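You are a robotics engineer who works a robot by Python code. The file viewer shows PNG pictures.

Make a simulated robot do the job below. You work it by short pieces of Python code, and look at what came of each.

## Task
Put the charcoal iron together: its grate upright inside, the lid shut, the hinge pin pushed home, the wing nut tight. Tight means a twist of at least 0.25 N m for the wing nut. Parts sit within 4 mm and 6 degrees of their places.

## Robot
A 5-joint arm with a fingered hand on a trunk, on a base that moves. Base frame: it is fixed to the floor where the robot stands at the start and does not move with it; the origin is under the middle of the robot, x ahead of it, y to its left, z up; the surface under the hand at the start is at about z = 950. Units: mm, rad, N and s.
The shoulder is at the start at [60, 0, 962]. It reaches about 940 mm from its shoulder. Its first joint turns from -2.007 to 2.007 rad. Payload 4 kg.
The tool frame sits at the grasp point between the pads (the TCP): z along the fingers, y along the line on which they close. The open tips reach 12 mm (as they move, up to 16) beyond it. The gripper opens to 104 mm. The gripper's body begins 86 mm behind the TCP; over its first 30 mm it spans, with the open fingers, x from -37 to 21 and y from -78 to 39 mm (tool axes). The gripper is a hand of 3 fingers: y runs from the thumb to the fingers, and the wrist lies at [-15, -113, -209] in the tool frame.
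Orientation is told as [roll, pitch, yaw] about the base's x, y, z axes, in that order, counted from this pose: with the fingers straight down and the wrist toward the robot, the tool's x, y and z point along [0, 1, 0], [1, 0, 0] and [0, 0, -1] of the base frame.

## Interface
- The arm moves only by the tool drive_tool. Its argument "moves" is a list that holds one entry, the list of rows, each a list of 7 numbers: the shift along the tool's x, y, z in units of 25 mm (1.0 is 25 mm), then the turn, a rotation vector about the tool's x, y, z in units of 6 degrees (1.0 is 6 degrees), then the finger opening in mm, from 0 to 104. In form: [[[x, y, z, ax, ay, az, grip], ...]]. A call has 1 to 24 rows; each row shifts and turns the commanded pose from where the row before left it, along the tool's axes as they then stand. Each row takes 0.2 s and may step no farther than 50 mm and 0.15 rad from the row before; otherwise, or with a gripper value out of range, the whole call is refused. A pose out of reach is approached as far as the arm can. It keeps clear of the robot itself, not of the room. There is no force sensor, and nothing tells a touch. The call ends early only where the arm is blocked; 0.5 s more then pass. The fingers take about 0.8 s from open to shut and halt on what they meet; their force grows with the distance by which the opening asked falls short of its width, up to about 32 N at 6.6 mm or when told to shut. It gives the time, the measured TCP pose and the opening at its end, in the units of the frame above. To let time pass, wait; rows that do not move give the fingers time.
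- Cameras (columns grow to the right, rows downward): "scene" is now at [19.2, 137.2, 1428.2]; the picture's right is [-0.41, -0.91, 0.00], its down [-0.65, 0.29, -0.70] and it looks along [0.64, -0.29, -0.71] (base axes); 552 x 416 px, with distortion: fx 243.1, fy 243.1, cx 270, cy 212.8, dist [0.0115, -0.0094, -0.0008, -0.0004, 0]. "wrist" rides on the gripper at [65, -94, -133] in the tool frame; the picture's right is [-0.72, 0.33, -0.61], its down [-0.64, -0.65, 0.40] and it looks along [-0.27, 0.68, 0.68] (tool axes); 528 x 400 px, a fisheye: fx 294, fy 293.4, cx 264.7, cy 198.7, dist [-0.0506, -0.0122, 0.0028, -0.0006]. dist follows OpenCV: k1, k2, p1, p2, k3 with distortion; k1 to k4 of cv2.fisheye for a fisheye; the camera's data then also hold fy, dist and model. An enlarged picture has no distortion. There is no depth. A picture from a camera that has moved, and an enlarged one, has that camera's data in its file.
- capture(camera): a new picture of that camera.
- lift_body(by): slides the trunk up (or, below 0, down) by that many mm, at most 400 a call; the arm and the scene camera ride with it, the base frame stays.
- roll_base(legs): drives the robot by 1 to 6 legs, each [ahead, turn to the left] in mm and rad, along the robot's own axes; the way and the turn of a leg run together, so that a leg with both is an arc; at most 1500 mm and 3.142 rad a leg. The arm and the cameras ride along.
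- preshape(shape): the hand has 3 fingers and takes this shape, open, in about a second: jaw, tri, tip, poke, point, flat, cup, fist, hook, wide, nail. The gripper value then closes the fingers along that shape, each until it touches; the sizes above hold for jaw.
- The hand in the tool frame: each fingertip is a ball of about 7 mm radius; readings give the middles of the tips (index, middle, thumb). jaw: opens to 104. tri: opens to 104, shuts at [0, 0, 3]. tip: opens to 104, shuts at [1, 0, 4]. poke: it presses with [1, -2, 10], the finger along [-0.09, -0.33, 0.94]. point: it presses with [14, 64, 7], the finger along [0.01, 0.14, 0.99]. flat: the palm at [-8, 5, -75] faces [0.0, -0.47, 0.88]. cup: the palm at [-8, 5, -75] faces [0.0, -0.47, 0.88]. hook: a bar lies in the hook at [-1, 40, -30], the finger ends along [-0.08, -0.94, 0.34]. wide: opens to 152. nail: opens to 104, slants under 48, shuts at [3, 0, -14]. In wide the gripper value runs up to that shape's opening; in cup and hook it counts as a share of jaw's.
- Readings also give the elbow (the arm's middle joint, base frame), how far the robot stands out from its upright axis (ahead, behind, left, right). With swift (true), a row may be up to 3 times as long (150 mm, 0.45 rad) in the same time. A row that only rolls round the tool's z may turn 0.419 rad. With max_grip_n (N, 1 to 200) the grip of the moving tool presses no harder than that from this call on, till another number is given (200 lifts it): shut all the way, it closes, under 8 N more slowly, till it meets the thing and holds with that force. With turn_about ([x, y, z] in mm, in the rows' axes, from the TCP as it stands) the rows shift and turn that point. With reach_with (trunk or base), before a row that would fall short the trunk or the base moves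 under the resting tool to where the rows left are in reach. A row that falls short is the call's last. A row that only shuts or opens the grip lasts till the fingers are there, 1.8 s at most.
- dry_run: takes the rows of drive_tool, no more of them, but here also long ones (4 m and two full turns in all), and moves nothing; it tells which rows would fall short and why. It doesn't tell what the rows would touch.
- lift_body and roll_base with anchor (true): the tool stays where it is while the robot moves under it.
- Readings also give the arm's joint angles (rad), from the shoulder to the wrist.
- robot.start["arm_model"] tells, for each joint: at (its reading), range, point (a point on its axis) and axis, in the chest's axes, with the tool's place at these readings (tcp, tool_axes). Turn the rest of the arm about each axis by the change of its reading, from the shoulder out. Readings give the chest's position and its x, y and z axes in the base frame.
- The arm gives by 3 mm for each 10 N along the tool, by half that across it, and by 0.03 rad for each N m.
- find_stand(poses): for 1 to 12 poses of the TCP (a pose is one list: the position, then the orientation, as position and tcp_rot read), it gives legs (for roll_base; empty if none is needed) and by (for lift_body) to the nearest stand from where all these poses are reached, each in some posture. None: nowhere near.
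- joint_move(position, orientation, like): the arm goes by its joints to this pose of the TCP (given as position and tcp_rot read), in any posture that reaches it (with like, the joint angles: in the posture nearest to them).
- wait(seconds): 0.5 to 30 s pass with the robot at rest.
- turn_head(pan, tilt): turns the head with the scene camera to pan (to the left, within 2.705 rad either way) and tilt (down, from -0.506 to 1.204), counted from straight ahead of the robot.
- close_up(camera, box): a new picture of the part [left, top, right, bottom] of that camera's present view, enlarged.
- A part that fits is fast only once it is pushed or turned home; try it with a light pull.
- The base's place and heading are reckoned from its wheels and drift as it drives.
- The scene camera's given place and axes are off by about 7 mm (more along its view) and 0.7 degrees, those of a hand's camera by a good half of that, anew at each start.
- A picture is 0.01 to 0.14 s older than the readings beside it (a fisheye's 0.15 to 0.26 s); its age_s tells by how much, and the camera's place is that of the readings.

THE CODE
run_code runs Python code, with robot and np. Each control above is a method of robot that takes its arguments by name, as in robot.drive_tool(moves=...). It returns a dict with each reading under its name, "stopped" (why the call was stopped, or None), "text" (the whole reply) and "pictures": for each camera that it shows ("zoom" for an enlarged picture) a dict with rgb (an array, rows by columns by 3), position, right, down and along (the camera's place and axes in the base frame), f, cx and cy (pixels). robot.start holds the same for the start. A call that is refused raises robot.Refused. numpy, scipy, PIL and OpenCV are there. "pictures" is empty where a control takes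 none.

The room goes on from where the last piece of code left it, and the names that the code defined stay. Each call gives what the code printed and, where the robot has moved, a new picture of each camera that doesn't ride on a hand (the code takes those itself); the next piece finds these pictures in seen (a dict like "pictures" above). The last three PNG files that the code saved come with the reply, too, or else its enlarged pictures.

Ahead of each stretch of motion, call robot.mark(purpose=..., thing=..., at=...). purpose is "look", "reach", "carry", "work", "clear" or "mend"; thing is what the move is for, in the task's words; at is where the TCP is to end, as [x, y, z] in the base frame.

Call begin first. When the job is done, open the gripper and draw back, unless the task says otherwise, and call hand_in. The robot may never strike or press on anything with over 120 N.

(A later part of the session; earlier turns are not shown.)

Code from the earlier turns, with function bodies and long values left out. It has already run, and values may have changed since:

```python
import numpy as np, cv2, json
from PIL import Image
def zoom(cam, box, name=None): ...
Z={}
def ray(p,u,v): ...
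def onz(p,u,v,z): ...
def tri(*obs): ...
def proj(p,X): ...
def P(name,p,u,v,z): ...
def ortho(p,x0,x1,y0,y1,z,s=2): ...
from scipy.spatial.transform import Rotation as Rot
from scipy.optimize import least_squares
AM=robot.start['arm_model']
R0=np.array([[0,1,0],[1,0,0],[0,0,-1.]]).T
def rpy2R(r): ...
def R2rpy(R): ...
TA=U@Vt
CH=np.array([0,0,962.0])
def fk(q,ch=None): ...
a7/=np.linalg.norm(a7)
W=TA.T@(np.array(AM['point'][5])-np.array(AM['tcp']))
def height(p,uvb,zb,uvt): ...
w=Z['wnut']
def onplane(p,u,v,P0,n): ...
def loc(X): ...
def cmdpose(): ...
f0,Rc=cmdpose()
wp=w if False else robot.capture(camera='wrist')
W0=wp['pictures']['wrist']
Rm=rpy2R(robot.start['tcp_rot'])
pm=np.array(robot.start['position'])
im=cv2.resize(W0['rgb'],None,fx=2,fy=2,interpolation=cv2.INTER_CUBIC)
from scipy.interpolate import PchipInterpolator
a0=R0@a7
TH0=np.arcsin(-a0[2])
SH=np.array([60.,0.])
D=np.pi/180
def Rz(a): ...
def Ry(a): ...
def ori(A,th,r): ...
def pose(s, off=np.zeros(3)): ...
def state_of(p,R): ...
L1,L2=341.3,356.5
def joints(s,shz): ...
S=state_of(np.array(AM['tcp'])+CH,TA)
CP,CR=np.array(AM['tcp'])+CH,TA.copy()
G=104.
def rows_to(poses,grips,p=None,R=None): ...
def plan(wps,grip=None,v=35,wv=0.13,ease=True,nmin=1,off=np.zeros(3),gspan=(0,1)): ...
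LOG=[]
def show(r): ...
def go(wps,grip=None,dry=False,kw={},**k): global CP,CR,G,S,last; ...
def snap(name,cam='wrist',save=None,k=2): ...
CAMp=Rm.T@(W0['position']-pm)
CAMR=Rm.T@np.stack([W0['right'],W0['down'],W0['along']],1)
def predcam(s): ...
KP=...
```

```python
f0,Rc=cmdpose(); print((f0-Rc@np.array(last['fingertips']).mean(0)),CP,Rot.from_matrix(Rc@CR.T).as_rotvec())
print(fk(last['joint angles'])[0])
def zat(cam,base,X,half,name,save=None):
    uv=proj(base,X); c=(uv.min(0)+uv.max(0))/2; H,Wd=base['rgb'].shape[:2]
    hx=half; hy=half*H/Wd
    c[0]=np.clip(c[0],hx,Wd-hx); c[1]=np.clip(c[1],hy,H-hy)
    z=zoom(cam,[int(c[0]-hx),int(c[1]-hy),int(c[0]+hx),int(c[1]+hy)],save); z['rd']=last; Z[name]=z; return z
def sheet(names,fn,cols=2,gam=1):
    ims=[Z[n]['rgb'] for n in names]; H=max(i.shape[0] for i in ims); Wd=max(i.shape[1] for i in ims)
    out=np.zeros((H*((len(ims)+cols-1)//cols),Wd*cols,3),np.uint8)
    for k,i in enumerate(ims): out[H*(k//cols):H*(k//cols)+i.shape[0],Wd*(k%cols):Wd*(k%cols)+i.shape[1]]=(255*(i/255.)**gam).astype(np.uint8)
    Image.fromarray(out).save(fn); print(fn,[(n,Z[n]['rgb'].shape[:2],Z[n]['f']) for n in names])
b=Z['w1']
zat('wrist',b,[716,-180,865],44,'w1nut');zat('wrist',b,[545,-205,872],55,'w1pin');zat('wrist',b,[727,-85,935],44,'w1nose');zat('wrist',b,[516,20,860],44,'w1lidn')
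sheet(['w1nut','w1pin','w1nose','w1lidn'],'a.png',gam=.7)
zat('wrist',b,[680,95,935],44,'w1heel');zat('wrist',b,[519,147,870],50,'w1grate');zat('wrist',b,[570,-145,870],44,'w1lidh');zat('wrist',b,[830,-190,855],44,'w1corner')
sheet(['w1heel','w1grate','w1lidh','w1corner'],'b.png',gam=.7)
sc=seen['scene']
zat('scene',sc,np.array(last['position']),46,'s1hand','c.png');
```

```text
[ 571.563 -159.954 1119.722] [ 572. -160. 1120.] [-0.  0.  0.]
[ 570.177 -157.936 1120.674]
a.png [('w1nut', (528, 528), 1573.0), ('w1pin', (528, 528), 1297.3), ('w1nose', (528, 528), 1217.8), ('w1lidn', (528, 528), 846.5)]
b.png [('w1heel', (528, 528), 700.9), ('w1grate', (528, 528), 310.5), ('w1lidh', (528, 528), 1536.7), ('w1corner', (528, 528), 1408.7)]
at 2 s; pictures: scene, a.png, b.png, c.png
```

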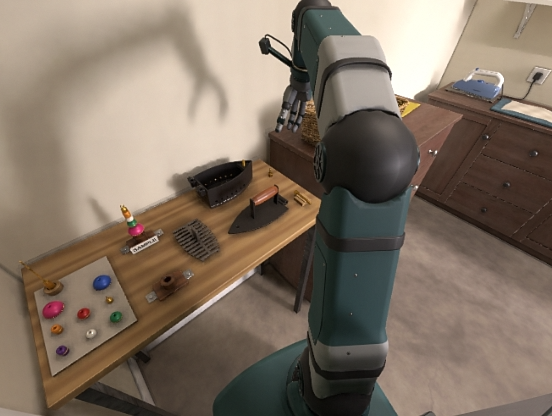

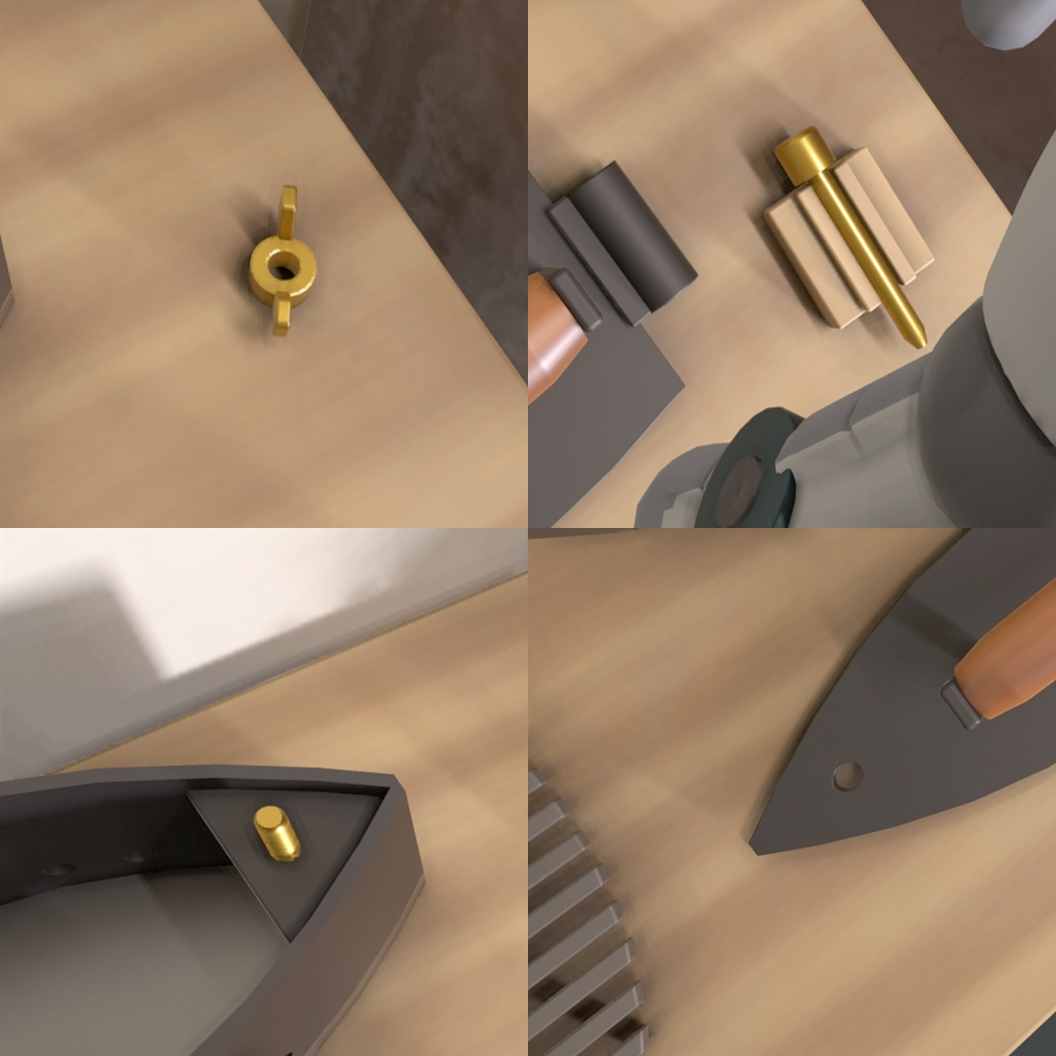

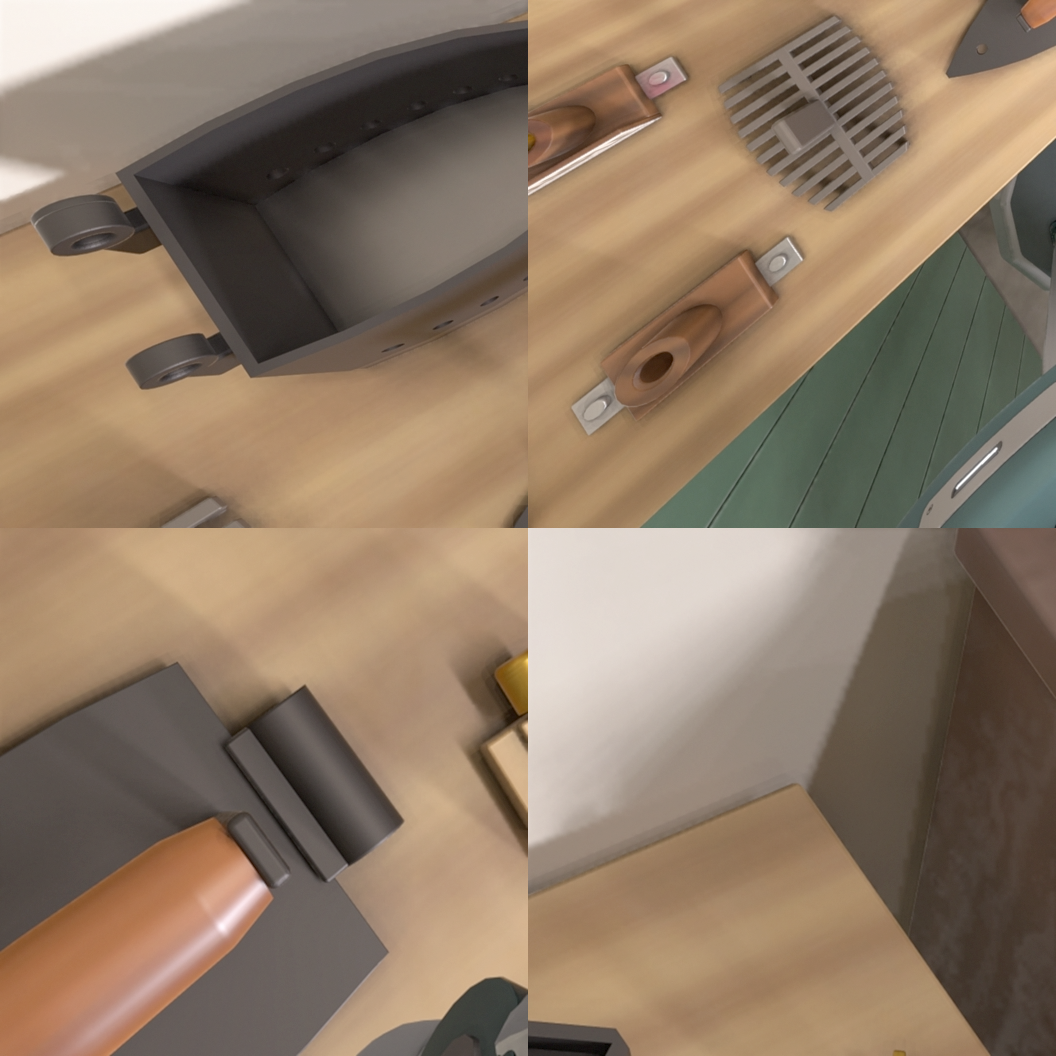

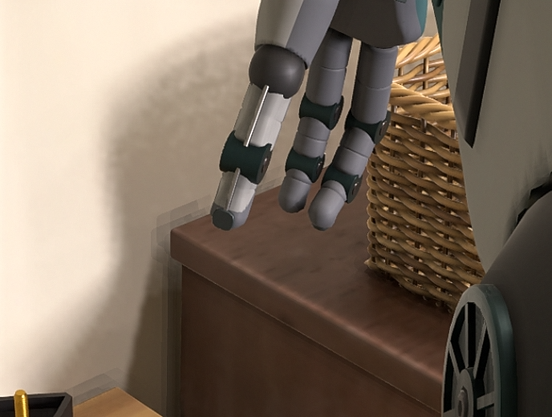

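```python
go([[548,40,1035,85*D,1.25]],grip=55)
b=snap('w2',save='a.png')
zat('wrist',b,[727,-85,935],44,'w2nose');zat('wrist',b,[680,95,935],55,'w2heel');zat('wrist',b,[516,20,860],44,'w2lidn');zat('wrist',b,[519,147,870],75,'w2grate')
sheet(['w2nose','w2heel','w2lidn','w2grate'],'b.png',gam=.7)
zat('wrist',b,[716,-180,865],44,'w2nut');zat('wrist',b,[560,-170,872],55,'w2pin');zat('wrist',b,[700,0,935],130,'w2body');zat('scene',seen['scene'],np.array(last['position']),46,'s2hand')
sheet(['w2nut','w2pin','w2body','s2hand'],'c.png',gam=.7)
```

```text
stopped None t 4.0 pos [546.0, 40.2, 1035.4] rot [0.103, 0.613, -1.184] w 52.2 chest [-0.9, -0.4, 962.6] q [-0.003, 0.204, 0.0, 1.518, 0.0, 1.33, 1.246]
  err [-2.   0.2  0.4] [-0.002 -0.002  0.001] tips [[6.1, 34.3, 3.7], [-10.8, 34.3, 4.6], [0.6, -33.7, 2.5]]
b.png [('w2nose', (528, 528), 1403.4), ('w2heel', (528, 528), 857.4), ('w2lidn', (528, 528), 1700.6), ('w2grate', (528, 528), 714.6)]
c.png [('w2nut', (528, 528), 1399.9), ('w2pin', (528, 528), 1142.8), ('w2body', (528, 528), 356.5), ('s2hand', (417, 552), 1450.1)]
at 4 s; pictures: scene, a.png, b.png, c.png
```

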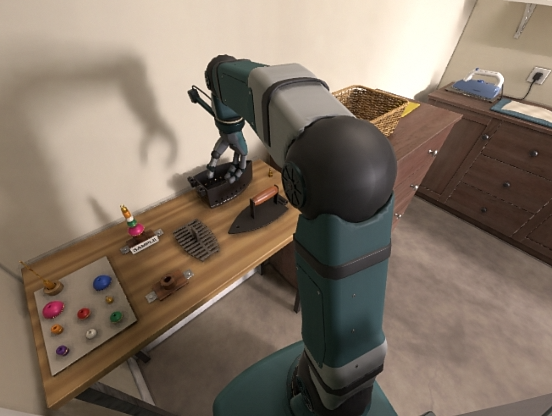

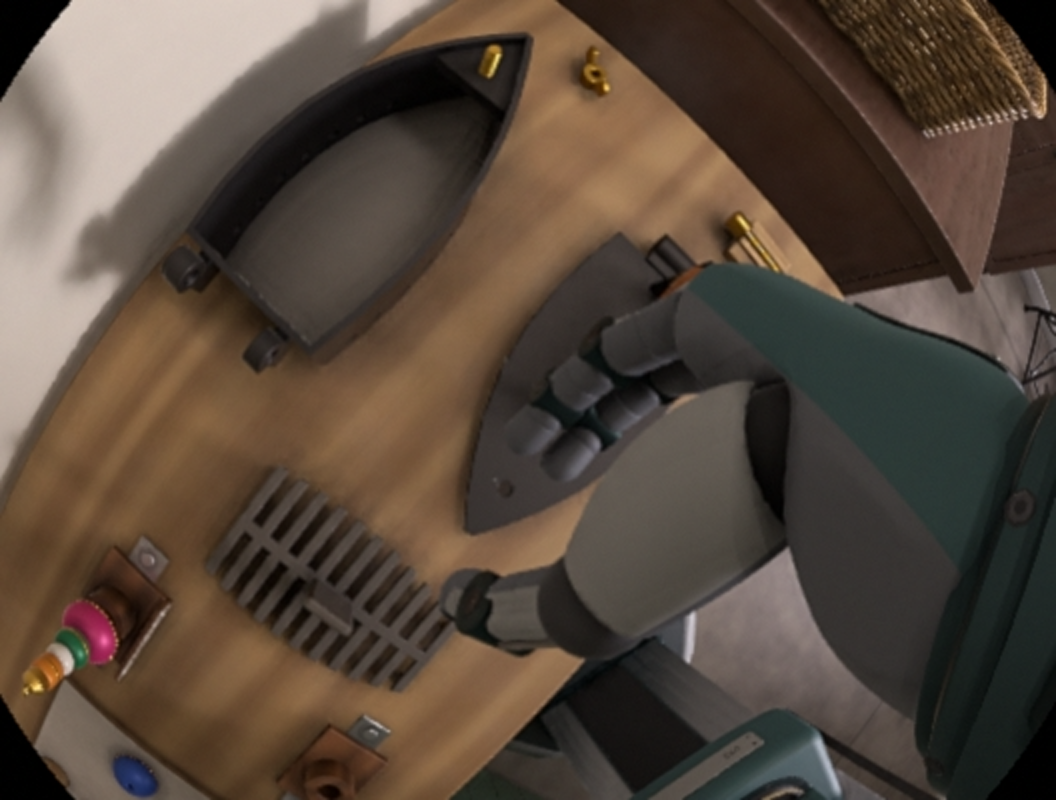

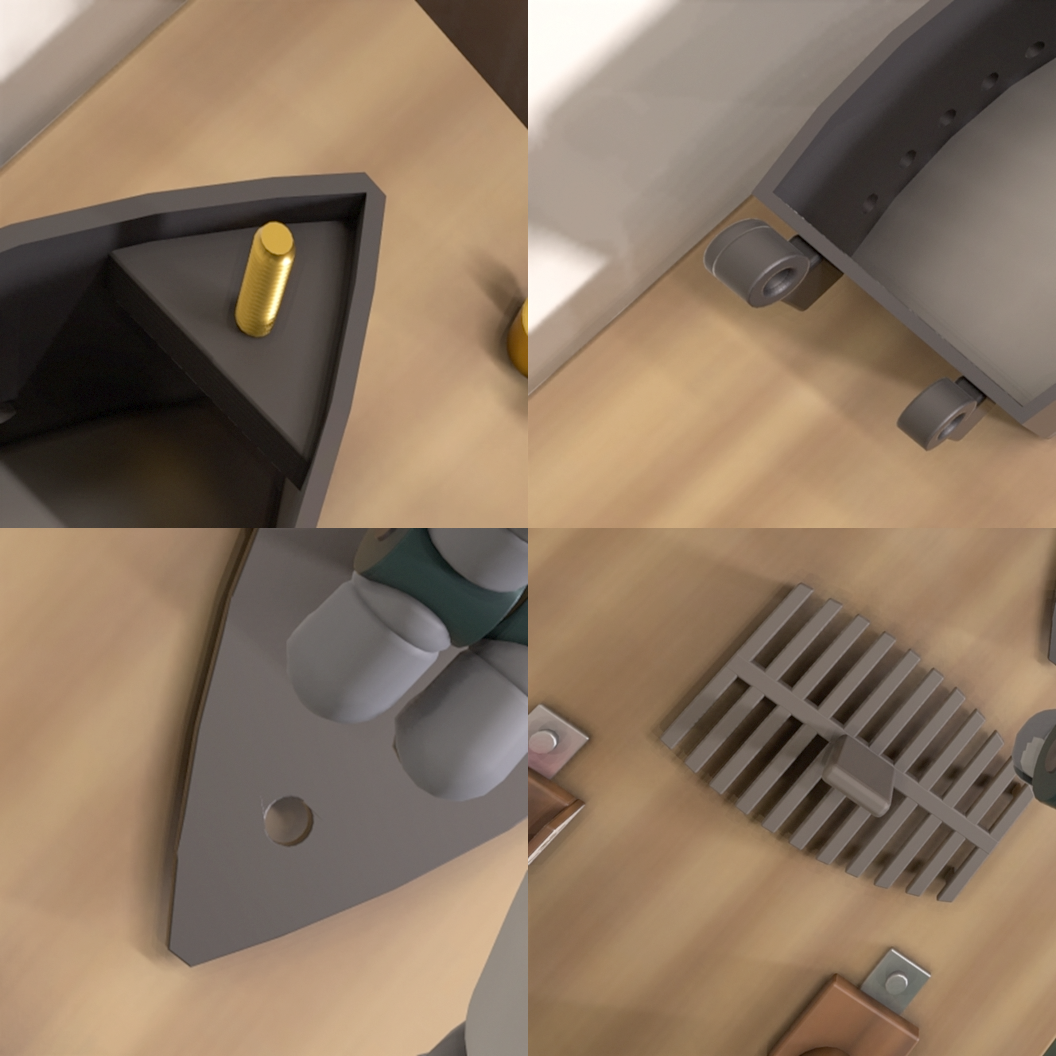

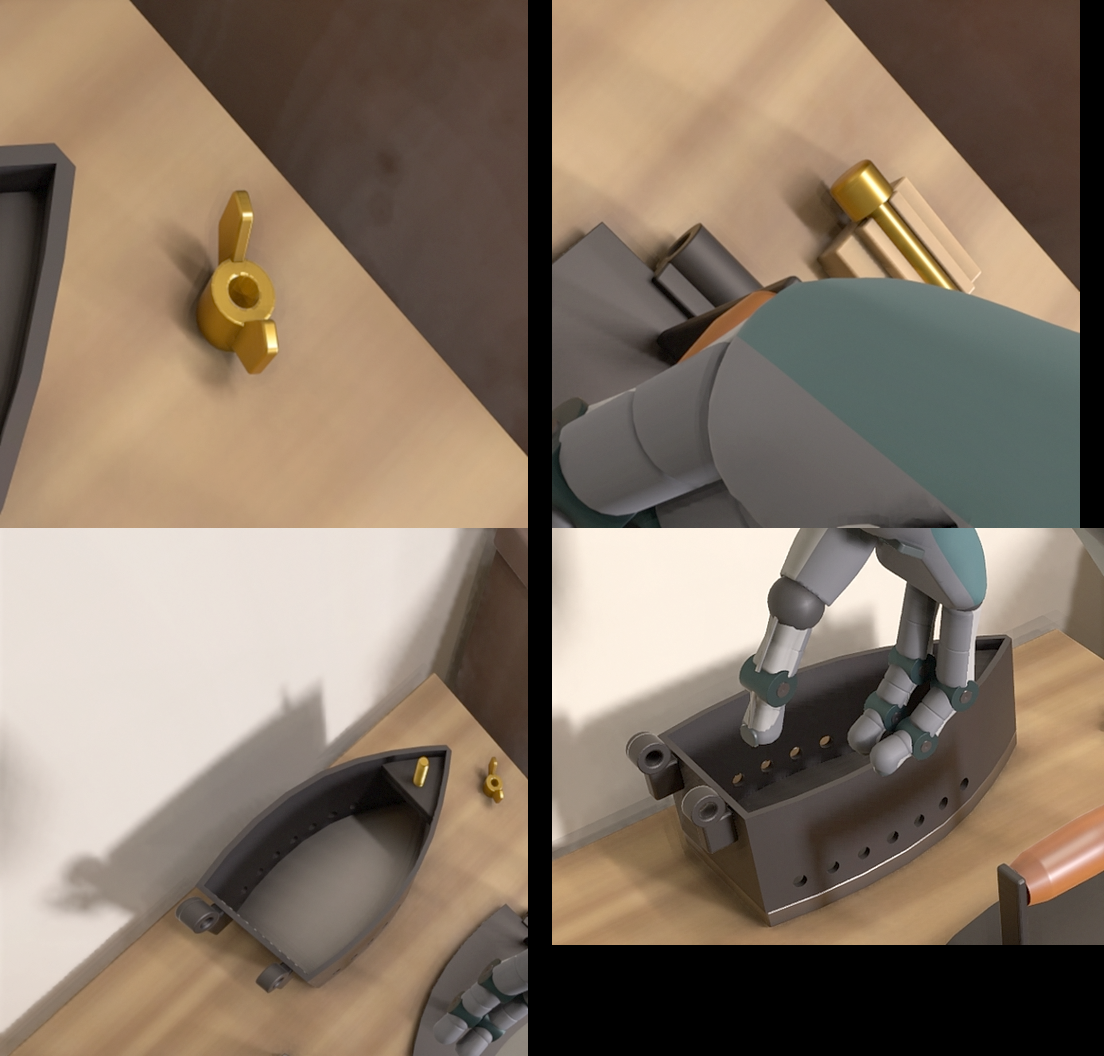

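```python
go([[517,147,945,90*D,1.51]],grip=36)
b=snap('w3',save='a.png')
zat('wrist',b,[519,147,870],125,'w3grate');zat('wrist',b,[670,95,935],60,'w3heel');zat('wrist',b,[512,35,860],44,'w3lidn');zat('wrist',b,[519,147,925],50,'w3tab')
sheet(['w3grate','w3heel','w3lidn','w3tab'],'b.png',gam=.7)
zat('scene',seen['scene'],[517,147,915],46,'s3hand','c.png');
```

```text
stopped None t 5.6 pos [515.5, 146.1, 943.8] rot [-0.003, 0.645, -1.274] w 35.6 chest [-0.7, -0.3, 962.6] q [-0.234, 0.264, 0.0, 1.698, 0.0, 1.183, 1.506]
  err [-1.5 -0.9 -1.2] [-0.001  0.002  0.002] tips [[5.9, 24.8, 4.2], [-11.7, 25.9, 4.2], [0.4, -25.3, 3.3]]
b.png [('w3grate', (528, 528), 516.2), ('w3heel', (528, 528), 936.0), ('w3lidn', (528, 528), 1608.7), ('w3tab', (528, 528), 1480.5)]
at 6 s; pictures: scene, a.png, b.png, c.png
```

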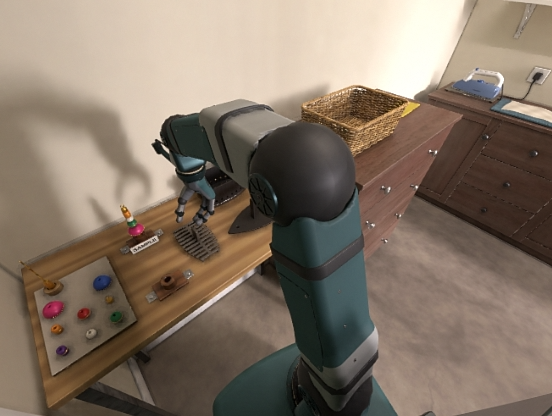

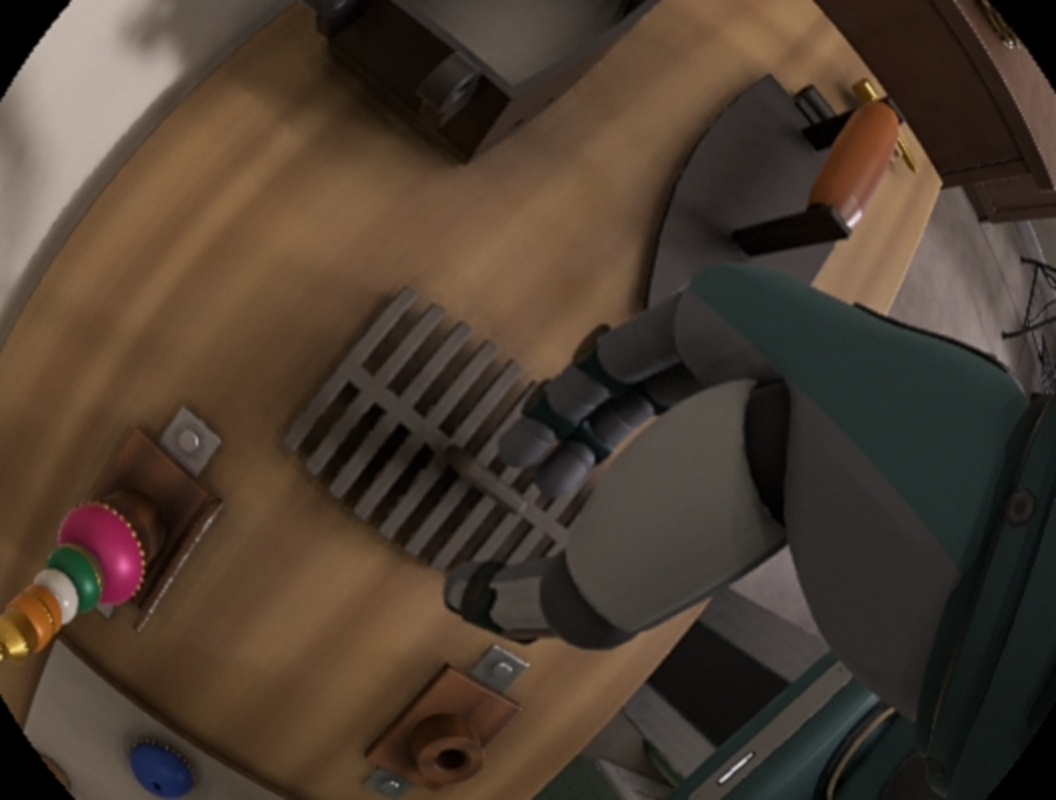

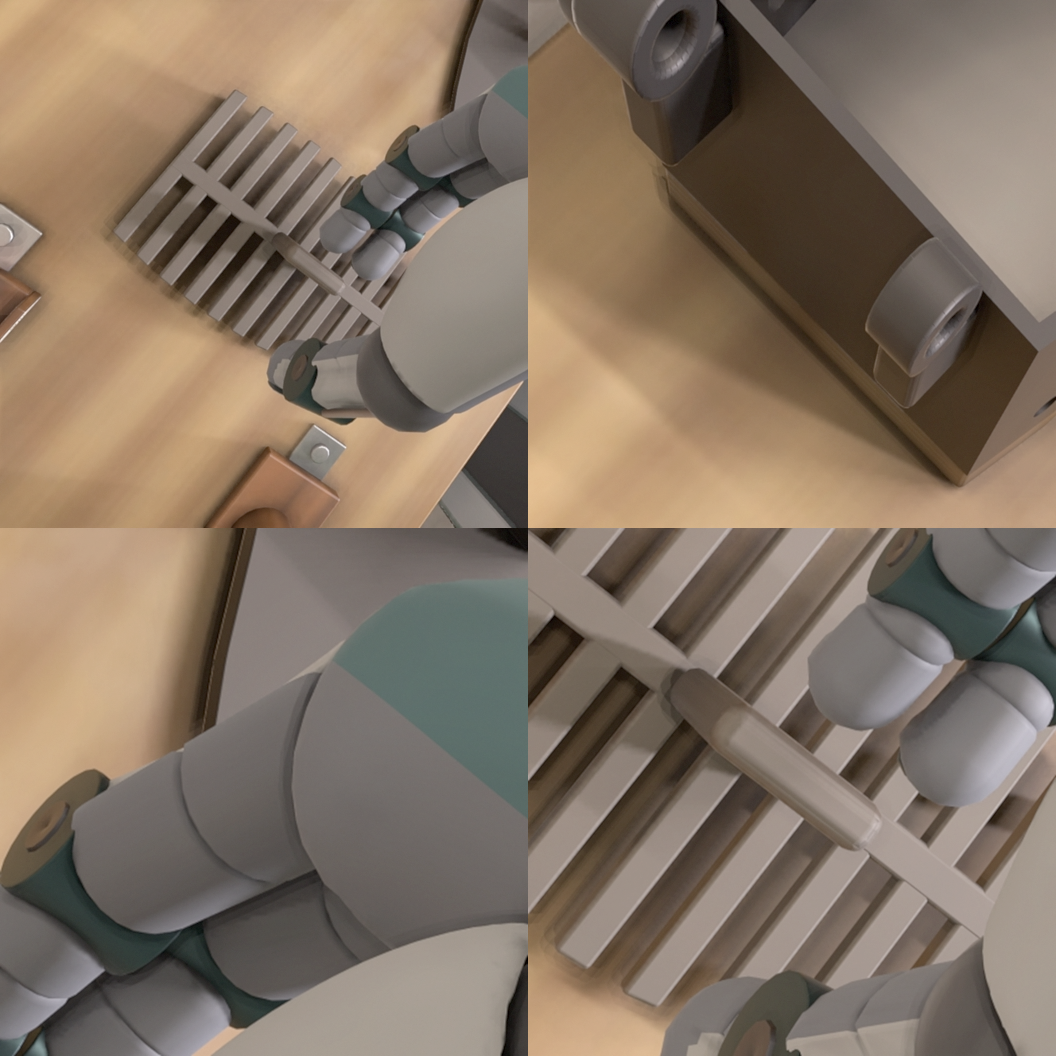

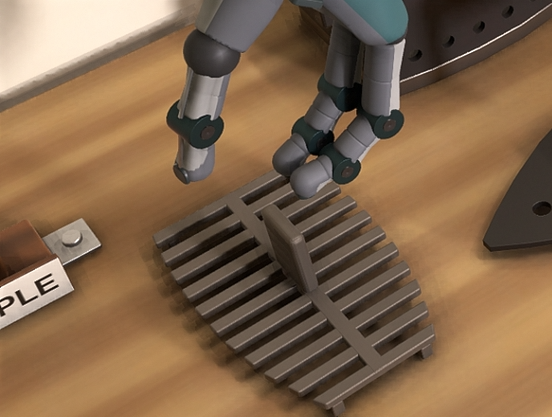

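```python
for k in ('wpin','wnut'): Z[k]['rd']=robot.start
OBS={
'nut':dict(n2=(279,208),wnut=(215,280),w1nut=(283,265),w2nut=(244,290)),
'stud':dict(s2=(251,117),w1nose=(269,289),w2nose=(276,238)),
'nose_in':dict(s2=(361,127),w1nose=(391,261),w2nose=(367,193)),
'nose_f':dict(s2=(366,118),w1nose=(394,247),w2nose=(365,173)),
'nose_n':dict(s2=(378,128),w1nose=(404,260),w2nose=(385,196)),
'hfi':dict(h2=(197,114),w1heel=(135,176),w2heel=(246,193)),
'hfo':dict(h2=(178,113),w1heel=(117,173),w2heel=(225,192)),
'hni':dict(h2=(378,284),w1heel=(258,362),w2heel=(496,404),w3heel=(512,321)),
'hno':dict(h2=(369,296),w1heel=(251,377),w2heel=(493,421),w3heel=(509,349)),
'hnb':dict(body=(188,366),w3heel=(434,486)),
'lidhole':dict(lid=(94,331),w1lidn=(320,248),w2lidn=(289,293)),
'lidhn':dict(k2=(388,319),w1pin=(157,385),w1lidh=(388,424),wpin=(221,141)),
'lidhf':dict(w1lidh=(178,135),w2pin=(50,223),wpin=(209,45)),
'pintip':dict(p2=(407,295),w1pin=(395,346),wpin=(323,138)),
'gwr':dict(g2=(277,3),w2grate=(273,55),w3grate=(236,90),w1grate=(308,16)),
'gwl':dict(g2=(53,127),w2grate=(134,210),w3grate=(114,233)),
'gnl':dict(g2=(319,383),w2grate=(423,373),w1grate=(303,211)),
'scr1':dict(grate=(22,160),w3grate=(5,234),w2grate=(15,212),w1grate=(130,78)),
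'scr2':dict(grate=(198,407),w3grate=(320,453),w2grate=(368,454),w1grate=(250,263)),
'shelf_f':dict(s2=(149,174),w1nose=(188,266),w2nose=(111,252)),
}
TIPS=[('s1hand',2,(231,212)),('s1hand',0,(293,197)),('s1hand',1,(324,213)),('s2hand',2,(210,199)),('s2hand',0,(314,210)),('s2hand',1,(335,230)),('s3hand',2,(196,166)),('s3hand',0,(289,159)),('s3hand',1,(308,182)),('w3tab',0,(333,152)),('w3tab',1,(427,224)),('w2lidn',0,(343,137)),('w2lidn',1,(455,211))]
CAL=dict(w=np.zeros(6),s=np.zeros(6),poses={})
def iswrist(p): return np.linalg.norm(np.array(p['position'])[:2]-np.array([19,137]))>120
def toolpose(rd,cal=None):
    cal=CAL if cal is None else cal
    d=cal['poses'].get(rd['time'],np.zeros(6))
    return np.array(rd['position'])+d[:3], Rot.from_rotvec(d[3:]).as_matrix()@rpy2R(rd['tcp_rot'])
def fix(p,cal=None):
    cal=CAL if cal is None else cal
    if isinstance(p,str): p=Z[p]
    q=dict(p); M=np.stack([p['right'],p['down'],p['along']],1); o=np.array(p['position'],float)
    if iswrist(p):
        rd=p['rd']; pm_,Rm_=np.array(rd['position']),rpy2R(rd['tcp_rot']); pt,Rt=toolpose(rd,cal)
        o=pt+Rt@Rm_.T@(o-pm_); M=Rt@Rm_.T@M; d=cal['w']
    else: d=cal['s']
    o=o+M@d[:3]; M=M@Rot.from_rotvec(d[3:]).as_matrix()
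    q.update(position=o,right=M[:,0],down=M[:,1],along=M[:,2]); return q
def BA(verbose=True):
    global CAL,PT
    names=list(OBS); times=sorted({Z[k]['rd']['time'] for o in OBS.values() for k in o if iswrist(Z[k])}|{Z[k]['rd']['time'] for k,_,_ in TIPS})
    X0=np.array([tri(*[(fix(k),*uv) for k,uv in OBS[n].items()])[0] for n in names])
    keys={k for o in OBS.values() for k in o}|{k for k,_,_ in TIPS}
    def unpack(x): return dict(w=x[:6],s=x[6:12],poses={t:x[12+6*i:18+6*i] for i,t in enumerate(times)}),x[12+6*len(times):].reshape(-1,3)
    def res(x,det=False):
        cal,X=unpack(x); C={k:fix(k,cal) for k in keys}; r=[]; dd=[]
        for n,Xi in zip(names,X):
            for k,uv in OBS[n].items():
                e=proj(C[k],Xi)[0]-uv; r+=list(e/1.5); dd.append((n,k,e.round(1)))
        for k,i,uv in TIPS:
            pt,Rt=toolpose(Z[k]['rd'],cal); Xi=pt+Rt@np.array(Z[k]['rd']['fingertips'][i]); e=proj(C[k],Xi)[0]-uv
            mm=np.linalg.norm(Xi-C[k]['position'])/C[k]['f']; r+=list(e*mm/1.2); dd.append(('tip%d'%i,k,(e*mm).round(1)))
        r+=list(x[:3]/2.5)+list(x[3:6]/.005)+list(x[6:9]/5)+list(x[9:12]/.009)
        for t in times: r+=list(cal['poses'][t][:3]/.6)+list(cal['poses'][t][3:]/.002)
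        return dd if det else np.array(r)
    x0=np.r_[np.zeros(12+6*len(times)),X0.ravel()]
    sc_=np.r_[np.tile([1,1,1,.003,.003,.003],2+len(times)),np.ones(X0.size)]
    sol=least_squares(res,x0,x_scale=sc_,loss='soft_l1')
    CAL,X=unpack(sol.x); PT=dict(zip(names,X))
    print('cost',sol.cost,'w',CAL['w'].round(4),'s',CAL['s'].round(4))
    if verbose:
        for t in times: print(t,CAL['poses'][t].round(4))
        for n in names: print(n,PT[n].round(1))
    for d in res(sol.x,True):
        if (np.abs(d[2]).max()>2.5) or (verbose and d[0].startswith('tip')): print(d)
BA()
```

```text
cost 29.726305469128775 w [-0.24  -0.719  2.103  0.003  0.005  0.002] s [ 0.334  0.636  4.159 -0.004  0.007 -0.014]
0.0 [-0.024 -0.042  0.1    0.     0.    -0.001]
1.9 [ 0.181 -0.427 -0.49  -0.004  0.    -0.   ]
4.0 [ 0.214  0.457 -0.15   0.001 -0.001  0.001]
5.6 [-0.475  0.041  0.74   0.    -0.    -0.001]
nut [ 722.  -185.8  860.4]
stud [724.2 -81.7 944.8]
nose_in [ 733.3 -112.6  928.7]
nose_f [ 737.3 -114.8  928.2]
nose_n [ 731.8 -116.1  928.4]
hfi [715.3  95.1 929.1]
hfo [717.6  99.6 929.2]
hni [632.5  69.3 928.9]
hno [628.3  72.4 929.1]
hnb [628.3  71.4 850.3]
lidhole [509.2  18.6 859.1]
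lidhn [ 520.1 -162.9  858.9]
lidhf [ 609.3 -133.2  857.2]
pintip [ 504.2 -237.8  866.3]
gwr [591.9 125.1 861. ]
gwl [565.7 204.4 860.3]
gnl [431.9 147.  861.2]
scr1 [589.7 241.8 854.8]
scr2 [413.1 187.8 854.2]
shelf_f [746.3 -61.8 920.3]
('nose_n', 'w1nose', array([0.5, 3.6]))
('scr1', 'w3grate', array([-2.9,  0.5]))
('tip2', 's1hand', array([0.1, 0.6]))
('tip0', 's1hand', array([0.4, 2.8]))
('tip1', 's1hand', array([0.4, 1.1]))
('tip2', 's2hand', array([-1.3, -2. ]))
('tip0', 's2hand', array([-1.3, -1. ]))
('tip1', 's2hand', array([-1.2, -0.6]))
('tip2', 's3hand', array([ 1.8, -1.9]))
('tip0', 's3hand', array([0.1, 0.8]))
('tip1', 's3hand', array([ 1. , -0.1]))
('tip0', 'w3tab', array([0.5, 0.4]))
('tip1', 'w3tab', array([1.2, 1. ]))
('tip0', 'w2lidn', array([-0.3, -4.3]))
('tip1', 'w2lidn', array([-1.8, -2.1]))
at 6 s; pictures: none, as the robot has not moved
```

```python
T=849
def trif(**o): return tri(*[(fix(k),*uv) for k,uv in o.items()])
print('tab near',trif(g2=(272,128),w3tab=(338,304),w2grate=(355,280)),'far',trif(g2=(228,78),w3tab=(207,197),w2grate=(301,241)))
g=fix('g2')
gc=[onz(g,*uv,861) for uv in [(53,127),(277,3),(319,383),(481,272)]]
gw=(gc[0]+gc[1])/2; gn=(gc[2]+gc[3])/2; gax=(gn-gw)/np.linalg.norm(gn-gw); glat=np.array([-gax[1],gax[0],0])
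print(gw,gn,np.linalg.norm(gn-gw),np.arctan2(-gax[1],-gax[0]))
def gloc(X): return np.array([(X-gw)@gax,(X-gw)@glat,X[2]]).round(1)
g=fix('w2grate')
print([gloc(onz(g,u-528,v-528,861)).tolist() for u,v in [(801,583),(813,588),(831,598),(842,603),(858,614),(869,620),(884,632),(895,637),(910,649),(919,655),(932,668),(942,674),(955,687),(963,692),(976,708),(984,713),(997,733),(1003,738)]])
print([gloc(onz(g,u-528,v-528,861)).tolist() for u,v in [(662,738),(686,764),(712,788),(738,808),(764,827),(791,843),(818,859),(847,872),(877,883),(907,892),(937,898),(950,902)]])
O=(PT['hfo']+PT['hno'])/2; N=(PT['nose_f']+PT['nose_n'])/2; ax=N-O; ax[2]=0; print(O,N,np.linalg.norm(ax)); ax/=np.linalg.norm(ax); lat=np.array([-ax[1],ax[0],0]); print(np.arctan2(lat[1],lat[0]))
for n in ['stud','nose_in','hfi','hni','hfo','hno','shelf_f']: print(n,loc(PT[n]))
def ortho2(p,O,ax,a0_,a1,b0,b1,z,s=4,gam=.6,grid=10):
    lat=np.array([-ax[1],ax[0],0]); aa=np.arange(a0_,a1,1/s); bb=np.arange(b1,b0,-1/s)
    BB,AA=np.meshgrid(bb,aa,indexing='ij'); X=O+AA.reshape(-1,1)*ax+BB.reshape(-1,1)*lat; X[:,2]=z
    uv=proj(p,X).reshape(*AA.shape,2).astype(np.float32); im=cv2.remap(p['rgb'],uv[...,0],uv[...,1],cv2.INTER_CUBIC)
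    im=(255*(im/255.)**gam).astype(np.uint8); ov=im.copy()
    if grid:
        for a in np.arange(np.ceil(a0_/grid)*grid,a1,grid): cv2.line(ov,(int(round((a-a0_)*s)),0),(int(round((a-a0_)*s)),im.shape[0]),(0,255,255) if a%50 else (255,255,0),1)
        for b in np.arange(np.ceil(b0/grid)*grid,b1,grid): cv2.line(ov,(0,int(round((b1-b)*s))),(im.shape[1],int(round((b1-b)*s))),(0,255,255) if b%50 else (255,255,0),1)
    return cv2.addWeighted(im,.75,ov,.25,0)
A_=ortho2(fix('w2body'),O,ax,-30,220,-65,65,929)
B_=ortho2(fix('w2grate'),gw,gax,-30,220,-65,65,861)
Image.fromarray(np.vstack([A_,B_])).save('a.png')
```

```text
tab near (array([499.3, 138.2, 901.3]), [0.2, 0.4, 0.4]) far (array([524.4, 146.2, 902. ]), [0.3, 0.3, 0.4])
[578.559 164.545 861.   ] [442.152 118.983 861.   ] 143.8142406823757 0.32236055033498545
[[-0.1, 41.4, 861.0], [5.2, 42.8, 861.0], [13.8, 44.0, 861.0], [18.8, 45.1, 861.0], [27.3, 45.5, 861.0], [32.7, 46.3, 861.0], [41.2, 46.1, 861.0], [46.5, 47.3, 861.0], [55.1, 47.1, 861.0], [60.0, 47.4, 861.0], [68.5, 46.3, 861.0], [73.8, 46.9, 861.0], [82.3, 45.8, 861.0], [86.7, 46.2, 861.0], [96.3, 44.0, 861.0], [100.7, 44.4, 861.0], [111.6, 40.8, 861.0], [115.4, 40.6, 861.0]]
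[[-0.1, -41.4, 861.0], [14.4, -44.5, 861.0], [29.1, -46.6, 861.0], [42.9, -47.4, 861.0], [56.7, -47.9, 861.0], [70.2, -47.2, 861.0], [84.0, -46.5, 861.0], [97.8, -44.3, 861.0], [111.7, -41.2, 861.0], [125.2, -37.3, 861.0], [138.2, -32.3, 861.0], [144.3, -30.6, 861.0]]
[672.993  85.985 929.129] [ 734.547 -115.413  928.309] 210.5948946809431
0.2966172230588725
stud [175.3  -0.1 944.8]
nose_in [207.5  -0.3 928.7]
hfi [  3.6  43.1 929.1]
hni [  4.2 -43.7 928.9]
hfo [  0.1  46.7 929.2]
hno [ -0.1 -46.7 929.1]
shelf_f [162.8  26.9 920.3]
at 6 s; pictures: a.png
```

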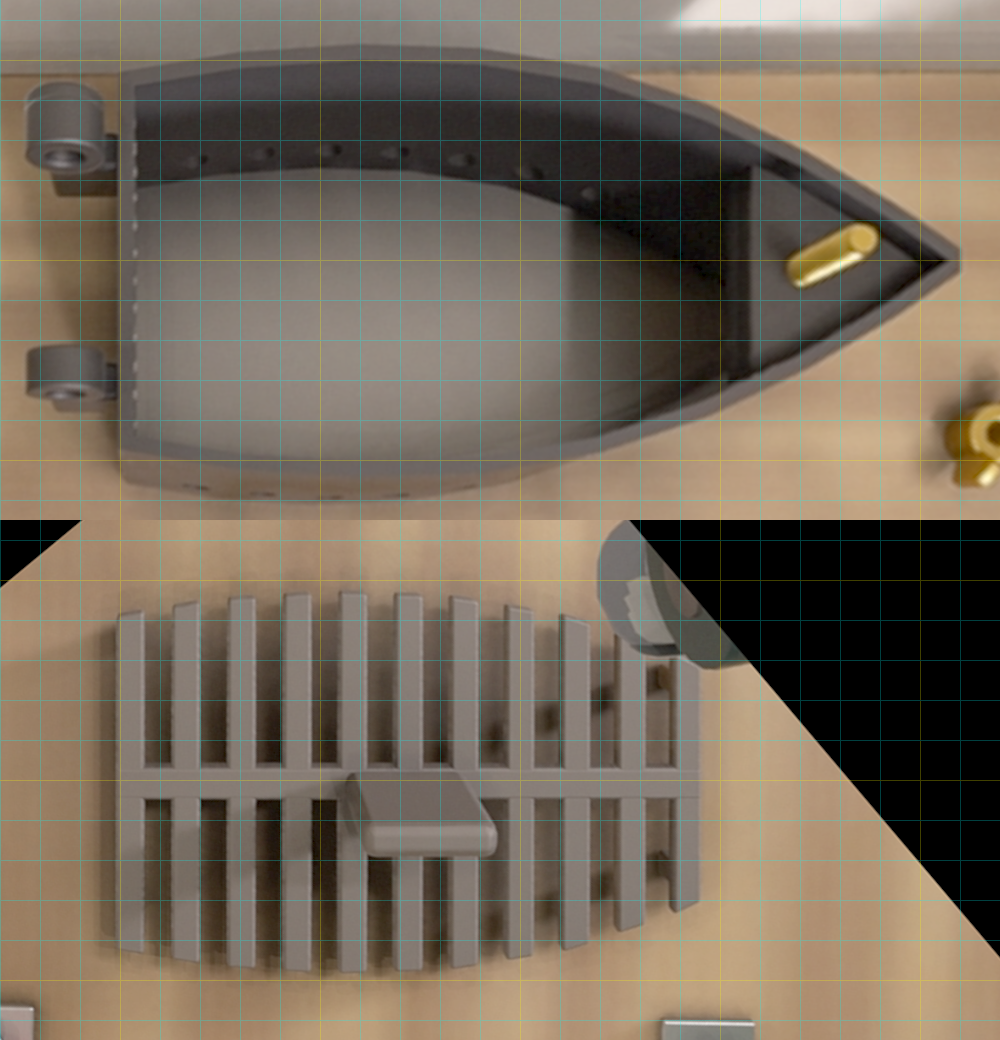

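```python
GO=np.array([[0,41.4],[14,44.3],[28,46.1],[42,47],[56,47.5],[70,47],[84,46.2],[97,44.2],[111.6,41],[125.2,37.3],[138.2,32.3],[144.3,30.2]])
zat('wrist',Z['w3'],[519,147,870],125,'tmp')
ims=[]
for nm in ['w2body','w2nose','w1nose']:
    im=ortho2(fix(nm),O,ax,-10,190,-58,58,929,s=5,gam=.5,grid=0)
    for sg in (1,-1):
        pts=np.stack([(GO[:,0]+6+10)*5,(58-sg*GO[:,1])*5],1)
        cv2.polylines(im,[np.round(pts).astype(np.int32)],False,(0,255,0),1)
    ims.append(im)
Image.fromarray(np.vstack(ims[:2])).save('a.png');Image.fromarray(ims[2]).save('b.png')
```

```text
at 6 s; pictures: a.png, b.png
```

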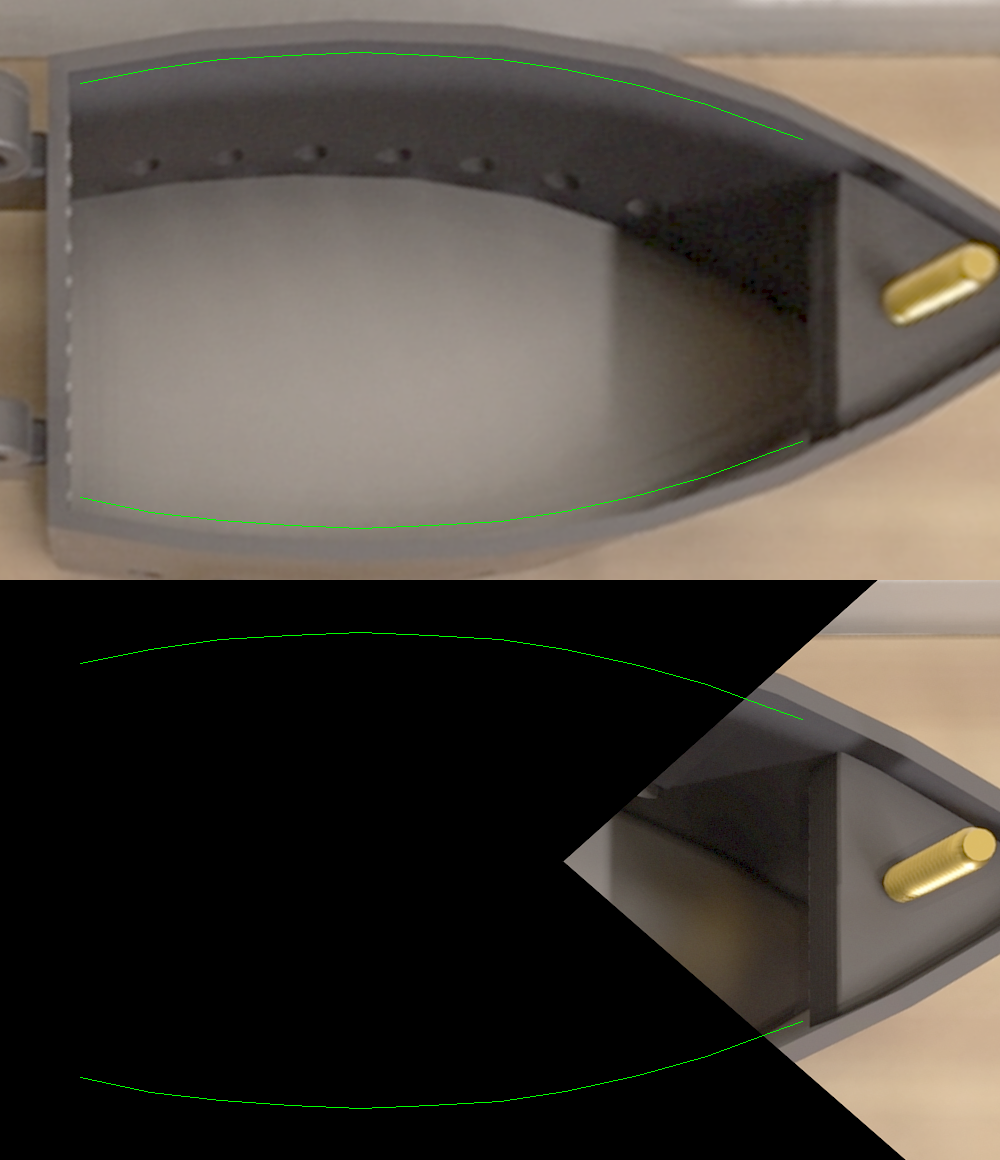

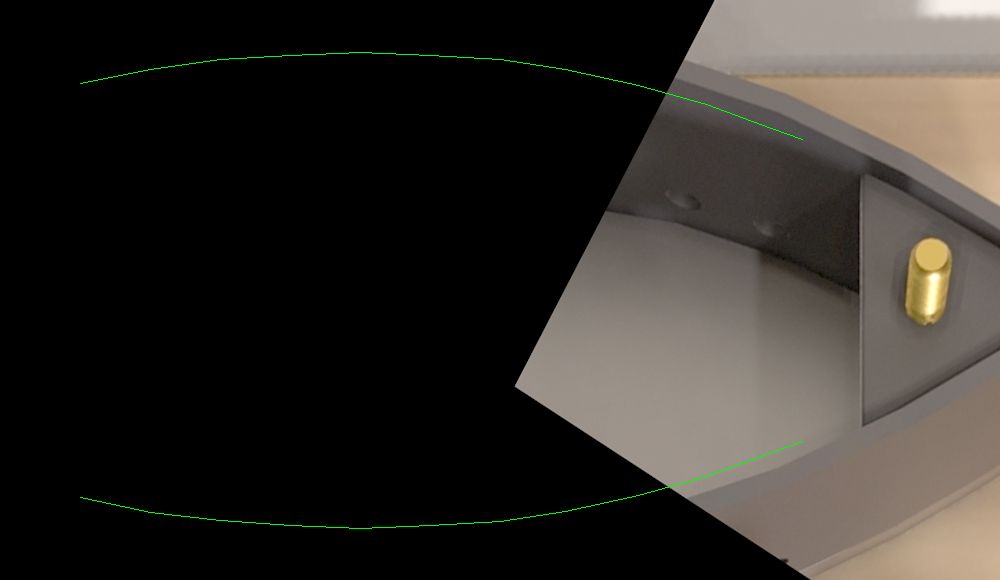

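```python
tabc=np.array([511.9,142.2,0])
def solve_r(xyz,th,vec,axis=0,r0=0):
    # roll at which the tool axis is square to vec
    from scipy.optimize import brentq
    return brentq(lambda r: pose([*xyz,th,r])[1][:,axis]@vec,r0-.6,r0+.6)
tp=tabc-3*gax+2.1*glat+np.array([1,0.3,886.5])
th=100.5*D; r=solve_r(tp,th,glat,0,1.5); print(tp,r,joints([*tp,th,r],962))
p,R,A=pose([*tp,th,r]); print(R.T, glat)
for t in ([6,20,4],[-11,20,4],[0,-20,3]): print(gloc(p+R@t))
go([[tp[0]+1,tp[1],915,98*D,r],[*tp,th,r]],grip=26,v=20,gspan=(0,.6))
b=snap('w4')
zat('wrist',b,tp,60,'w4tab');zat('scene',seen['scene'],tp,40,'s4hand');sheet(['w4tab','s4hand'],'a.png',gam=.7)
```

```text
[516.411 141.459 886.5  ] 1.4742119004208165 (array([-0.22,  0.44,  1.62,  1.27,  1.47]), 532)
[[ 0.933  0.312 -0.181]
 [ 0.144 -0.783 -0.606]
 [-0.331  0.539 -0.775]] [ 0.317 -0.948  0.   ]
[ 63.2  15.5 870.2]
[ 79.9  15.5 873.3]
[ 64.5 -15.4 896.3]
stopped None t 6.9 pos [517.9, 141.6, 887.0] rot [-0.23, 0.65, -1.388] w 24.8 chest [-1.1, -0.5, 962.7] q [-0.223, 0.44, 0.0, 1.621, 0.0, 1.264, 1.473]
  err [1.5 0.1 0.5] [-0.001 -0.     0.001] tips [[5.9, 18.4, 3.1], [-11.7, 20.6, 2.9], [0.2, -21.0, 3.4]]
a.png [('w4tab', (528, 528), 1210.0), ('s4hand', (417, 552), 1682.9)]
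at 7 s; pictures: scene, a.png
```

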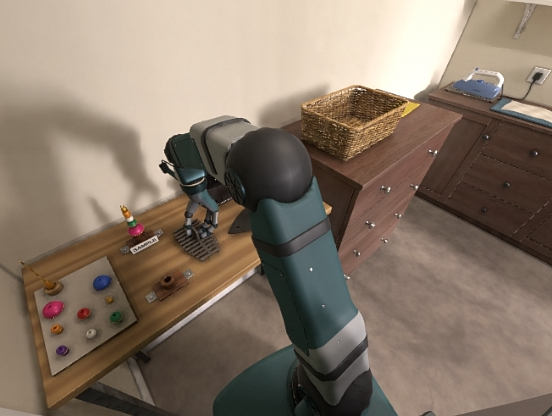

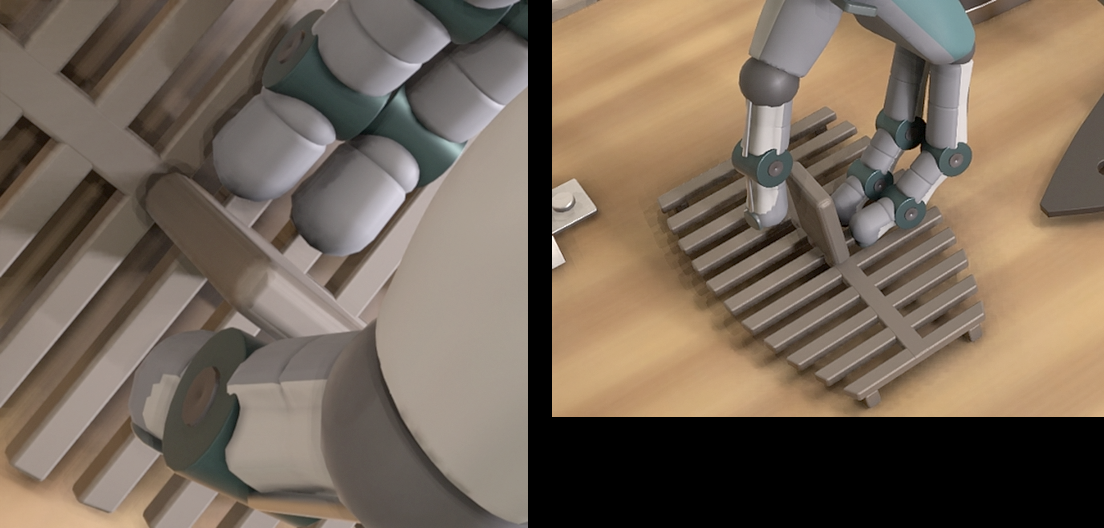

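```python
def grip(g,n=None,rows=1):
    global G,last
    kw={} if n is None else dict(max_grip_n=n)
    last=robot.drive_tool(moves=[[[0,0,0,0,0,0,g]]*rows],**kw); LOG.append(last); G=float(g); show(last)
grip(0,12)
b=snap('w5')
zat('wrist',b,tp,60,'w5tab');zat('scene',seen['scene'],tp,40,'s5hand');sheet(['w5tab','s5hand'],'a.png',gam=.7)
```

```text
stopped None t 7.8 pos [518.6, 143.0, 885.9] rot [-0.23, 0.65, -1.388] w 17.9 chest [-0.9, -0.5, 962.6] q [-0.225, 0.438, 0.0, 1.621, 0.0, 1.262, 1.475]
  err [ 2.2  1.5 -0.6] [-0.001 -0.     0.001] tips [[5.9, 12.9, 2.6], [-11.2, 14.6, 2.6], [0.7, -13.9, 2.5]]
a.png [('w5tab', (528, 528), 1210.0), ('s5hand', (417, 552), 1682.9)]
at 8 s; pictures: scene, a.png
```

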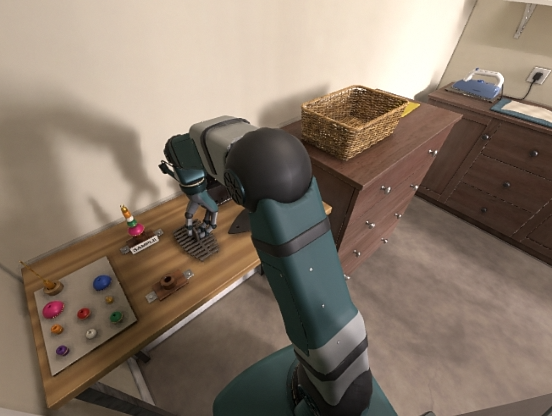

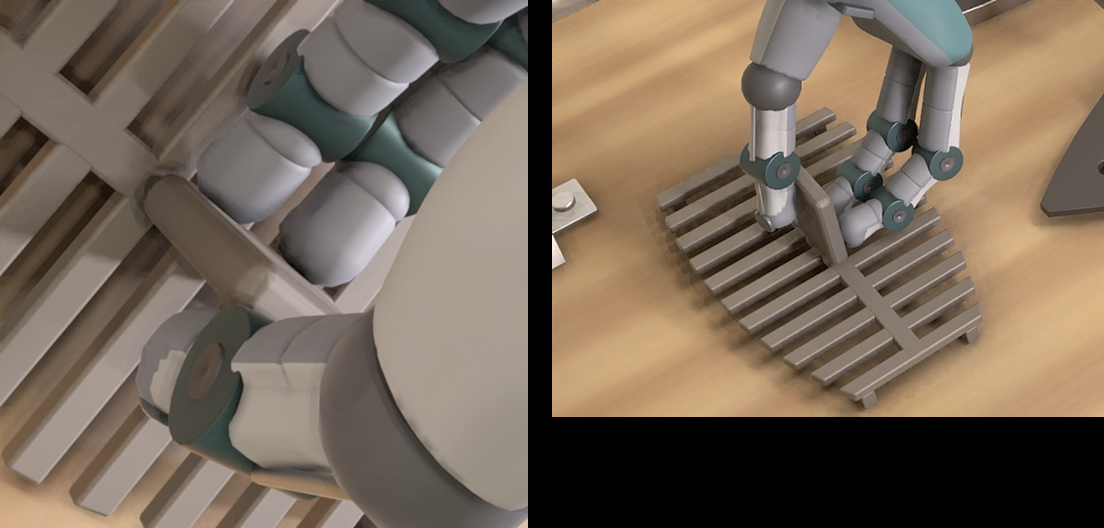

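```python
robot.mark(purpose='carry',thing='grate',at=[696,12,898])
go([[tp[0]+2,tp[1]-6,905,100*D,r],[tp[0]+8,tp[1]-16,965,97*D,r-.06]],v=16)
b=snap('w6',save='b.png')
zat('wrist',b,CP,120,'w6g');zat('scene',seen['scene'],CP,46,'s6g');sheet(['w6g','s6g'],'a.png',gam=.7)
```

```text
stopped None t 9.5 pos [523.9, 126.6, 963.2] rot [-0.16, 0.658, -1.329] w 8.3 chest [-0.7, -0.4, 962.6] q [-0.188, 0.346, 0.0, 1.529, 0.0, 1.396, 1.421]
  err [-0.5  1.1 -1.8] [-0.003  0.005 -0.004] tips [[5.6, 8.6, 4.0], [-11.2, 9.6, 2.8], [-0.6, -9.4, 1.8]]
a.png [('w6g', (528, 528), 538.0), ('s6g', (417, 552), 1462.9)]
at 10 s; pictures: scene, b.png, a.png
```

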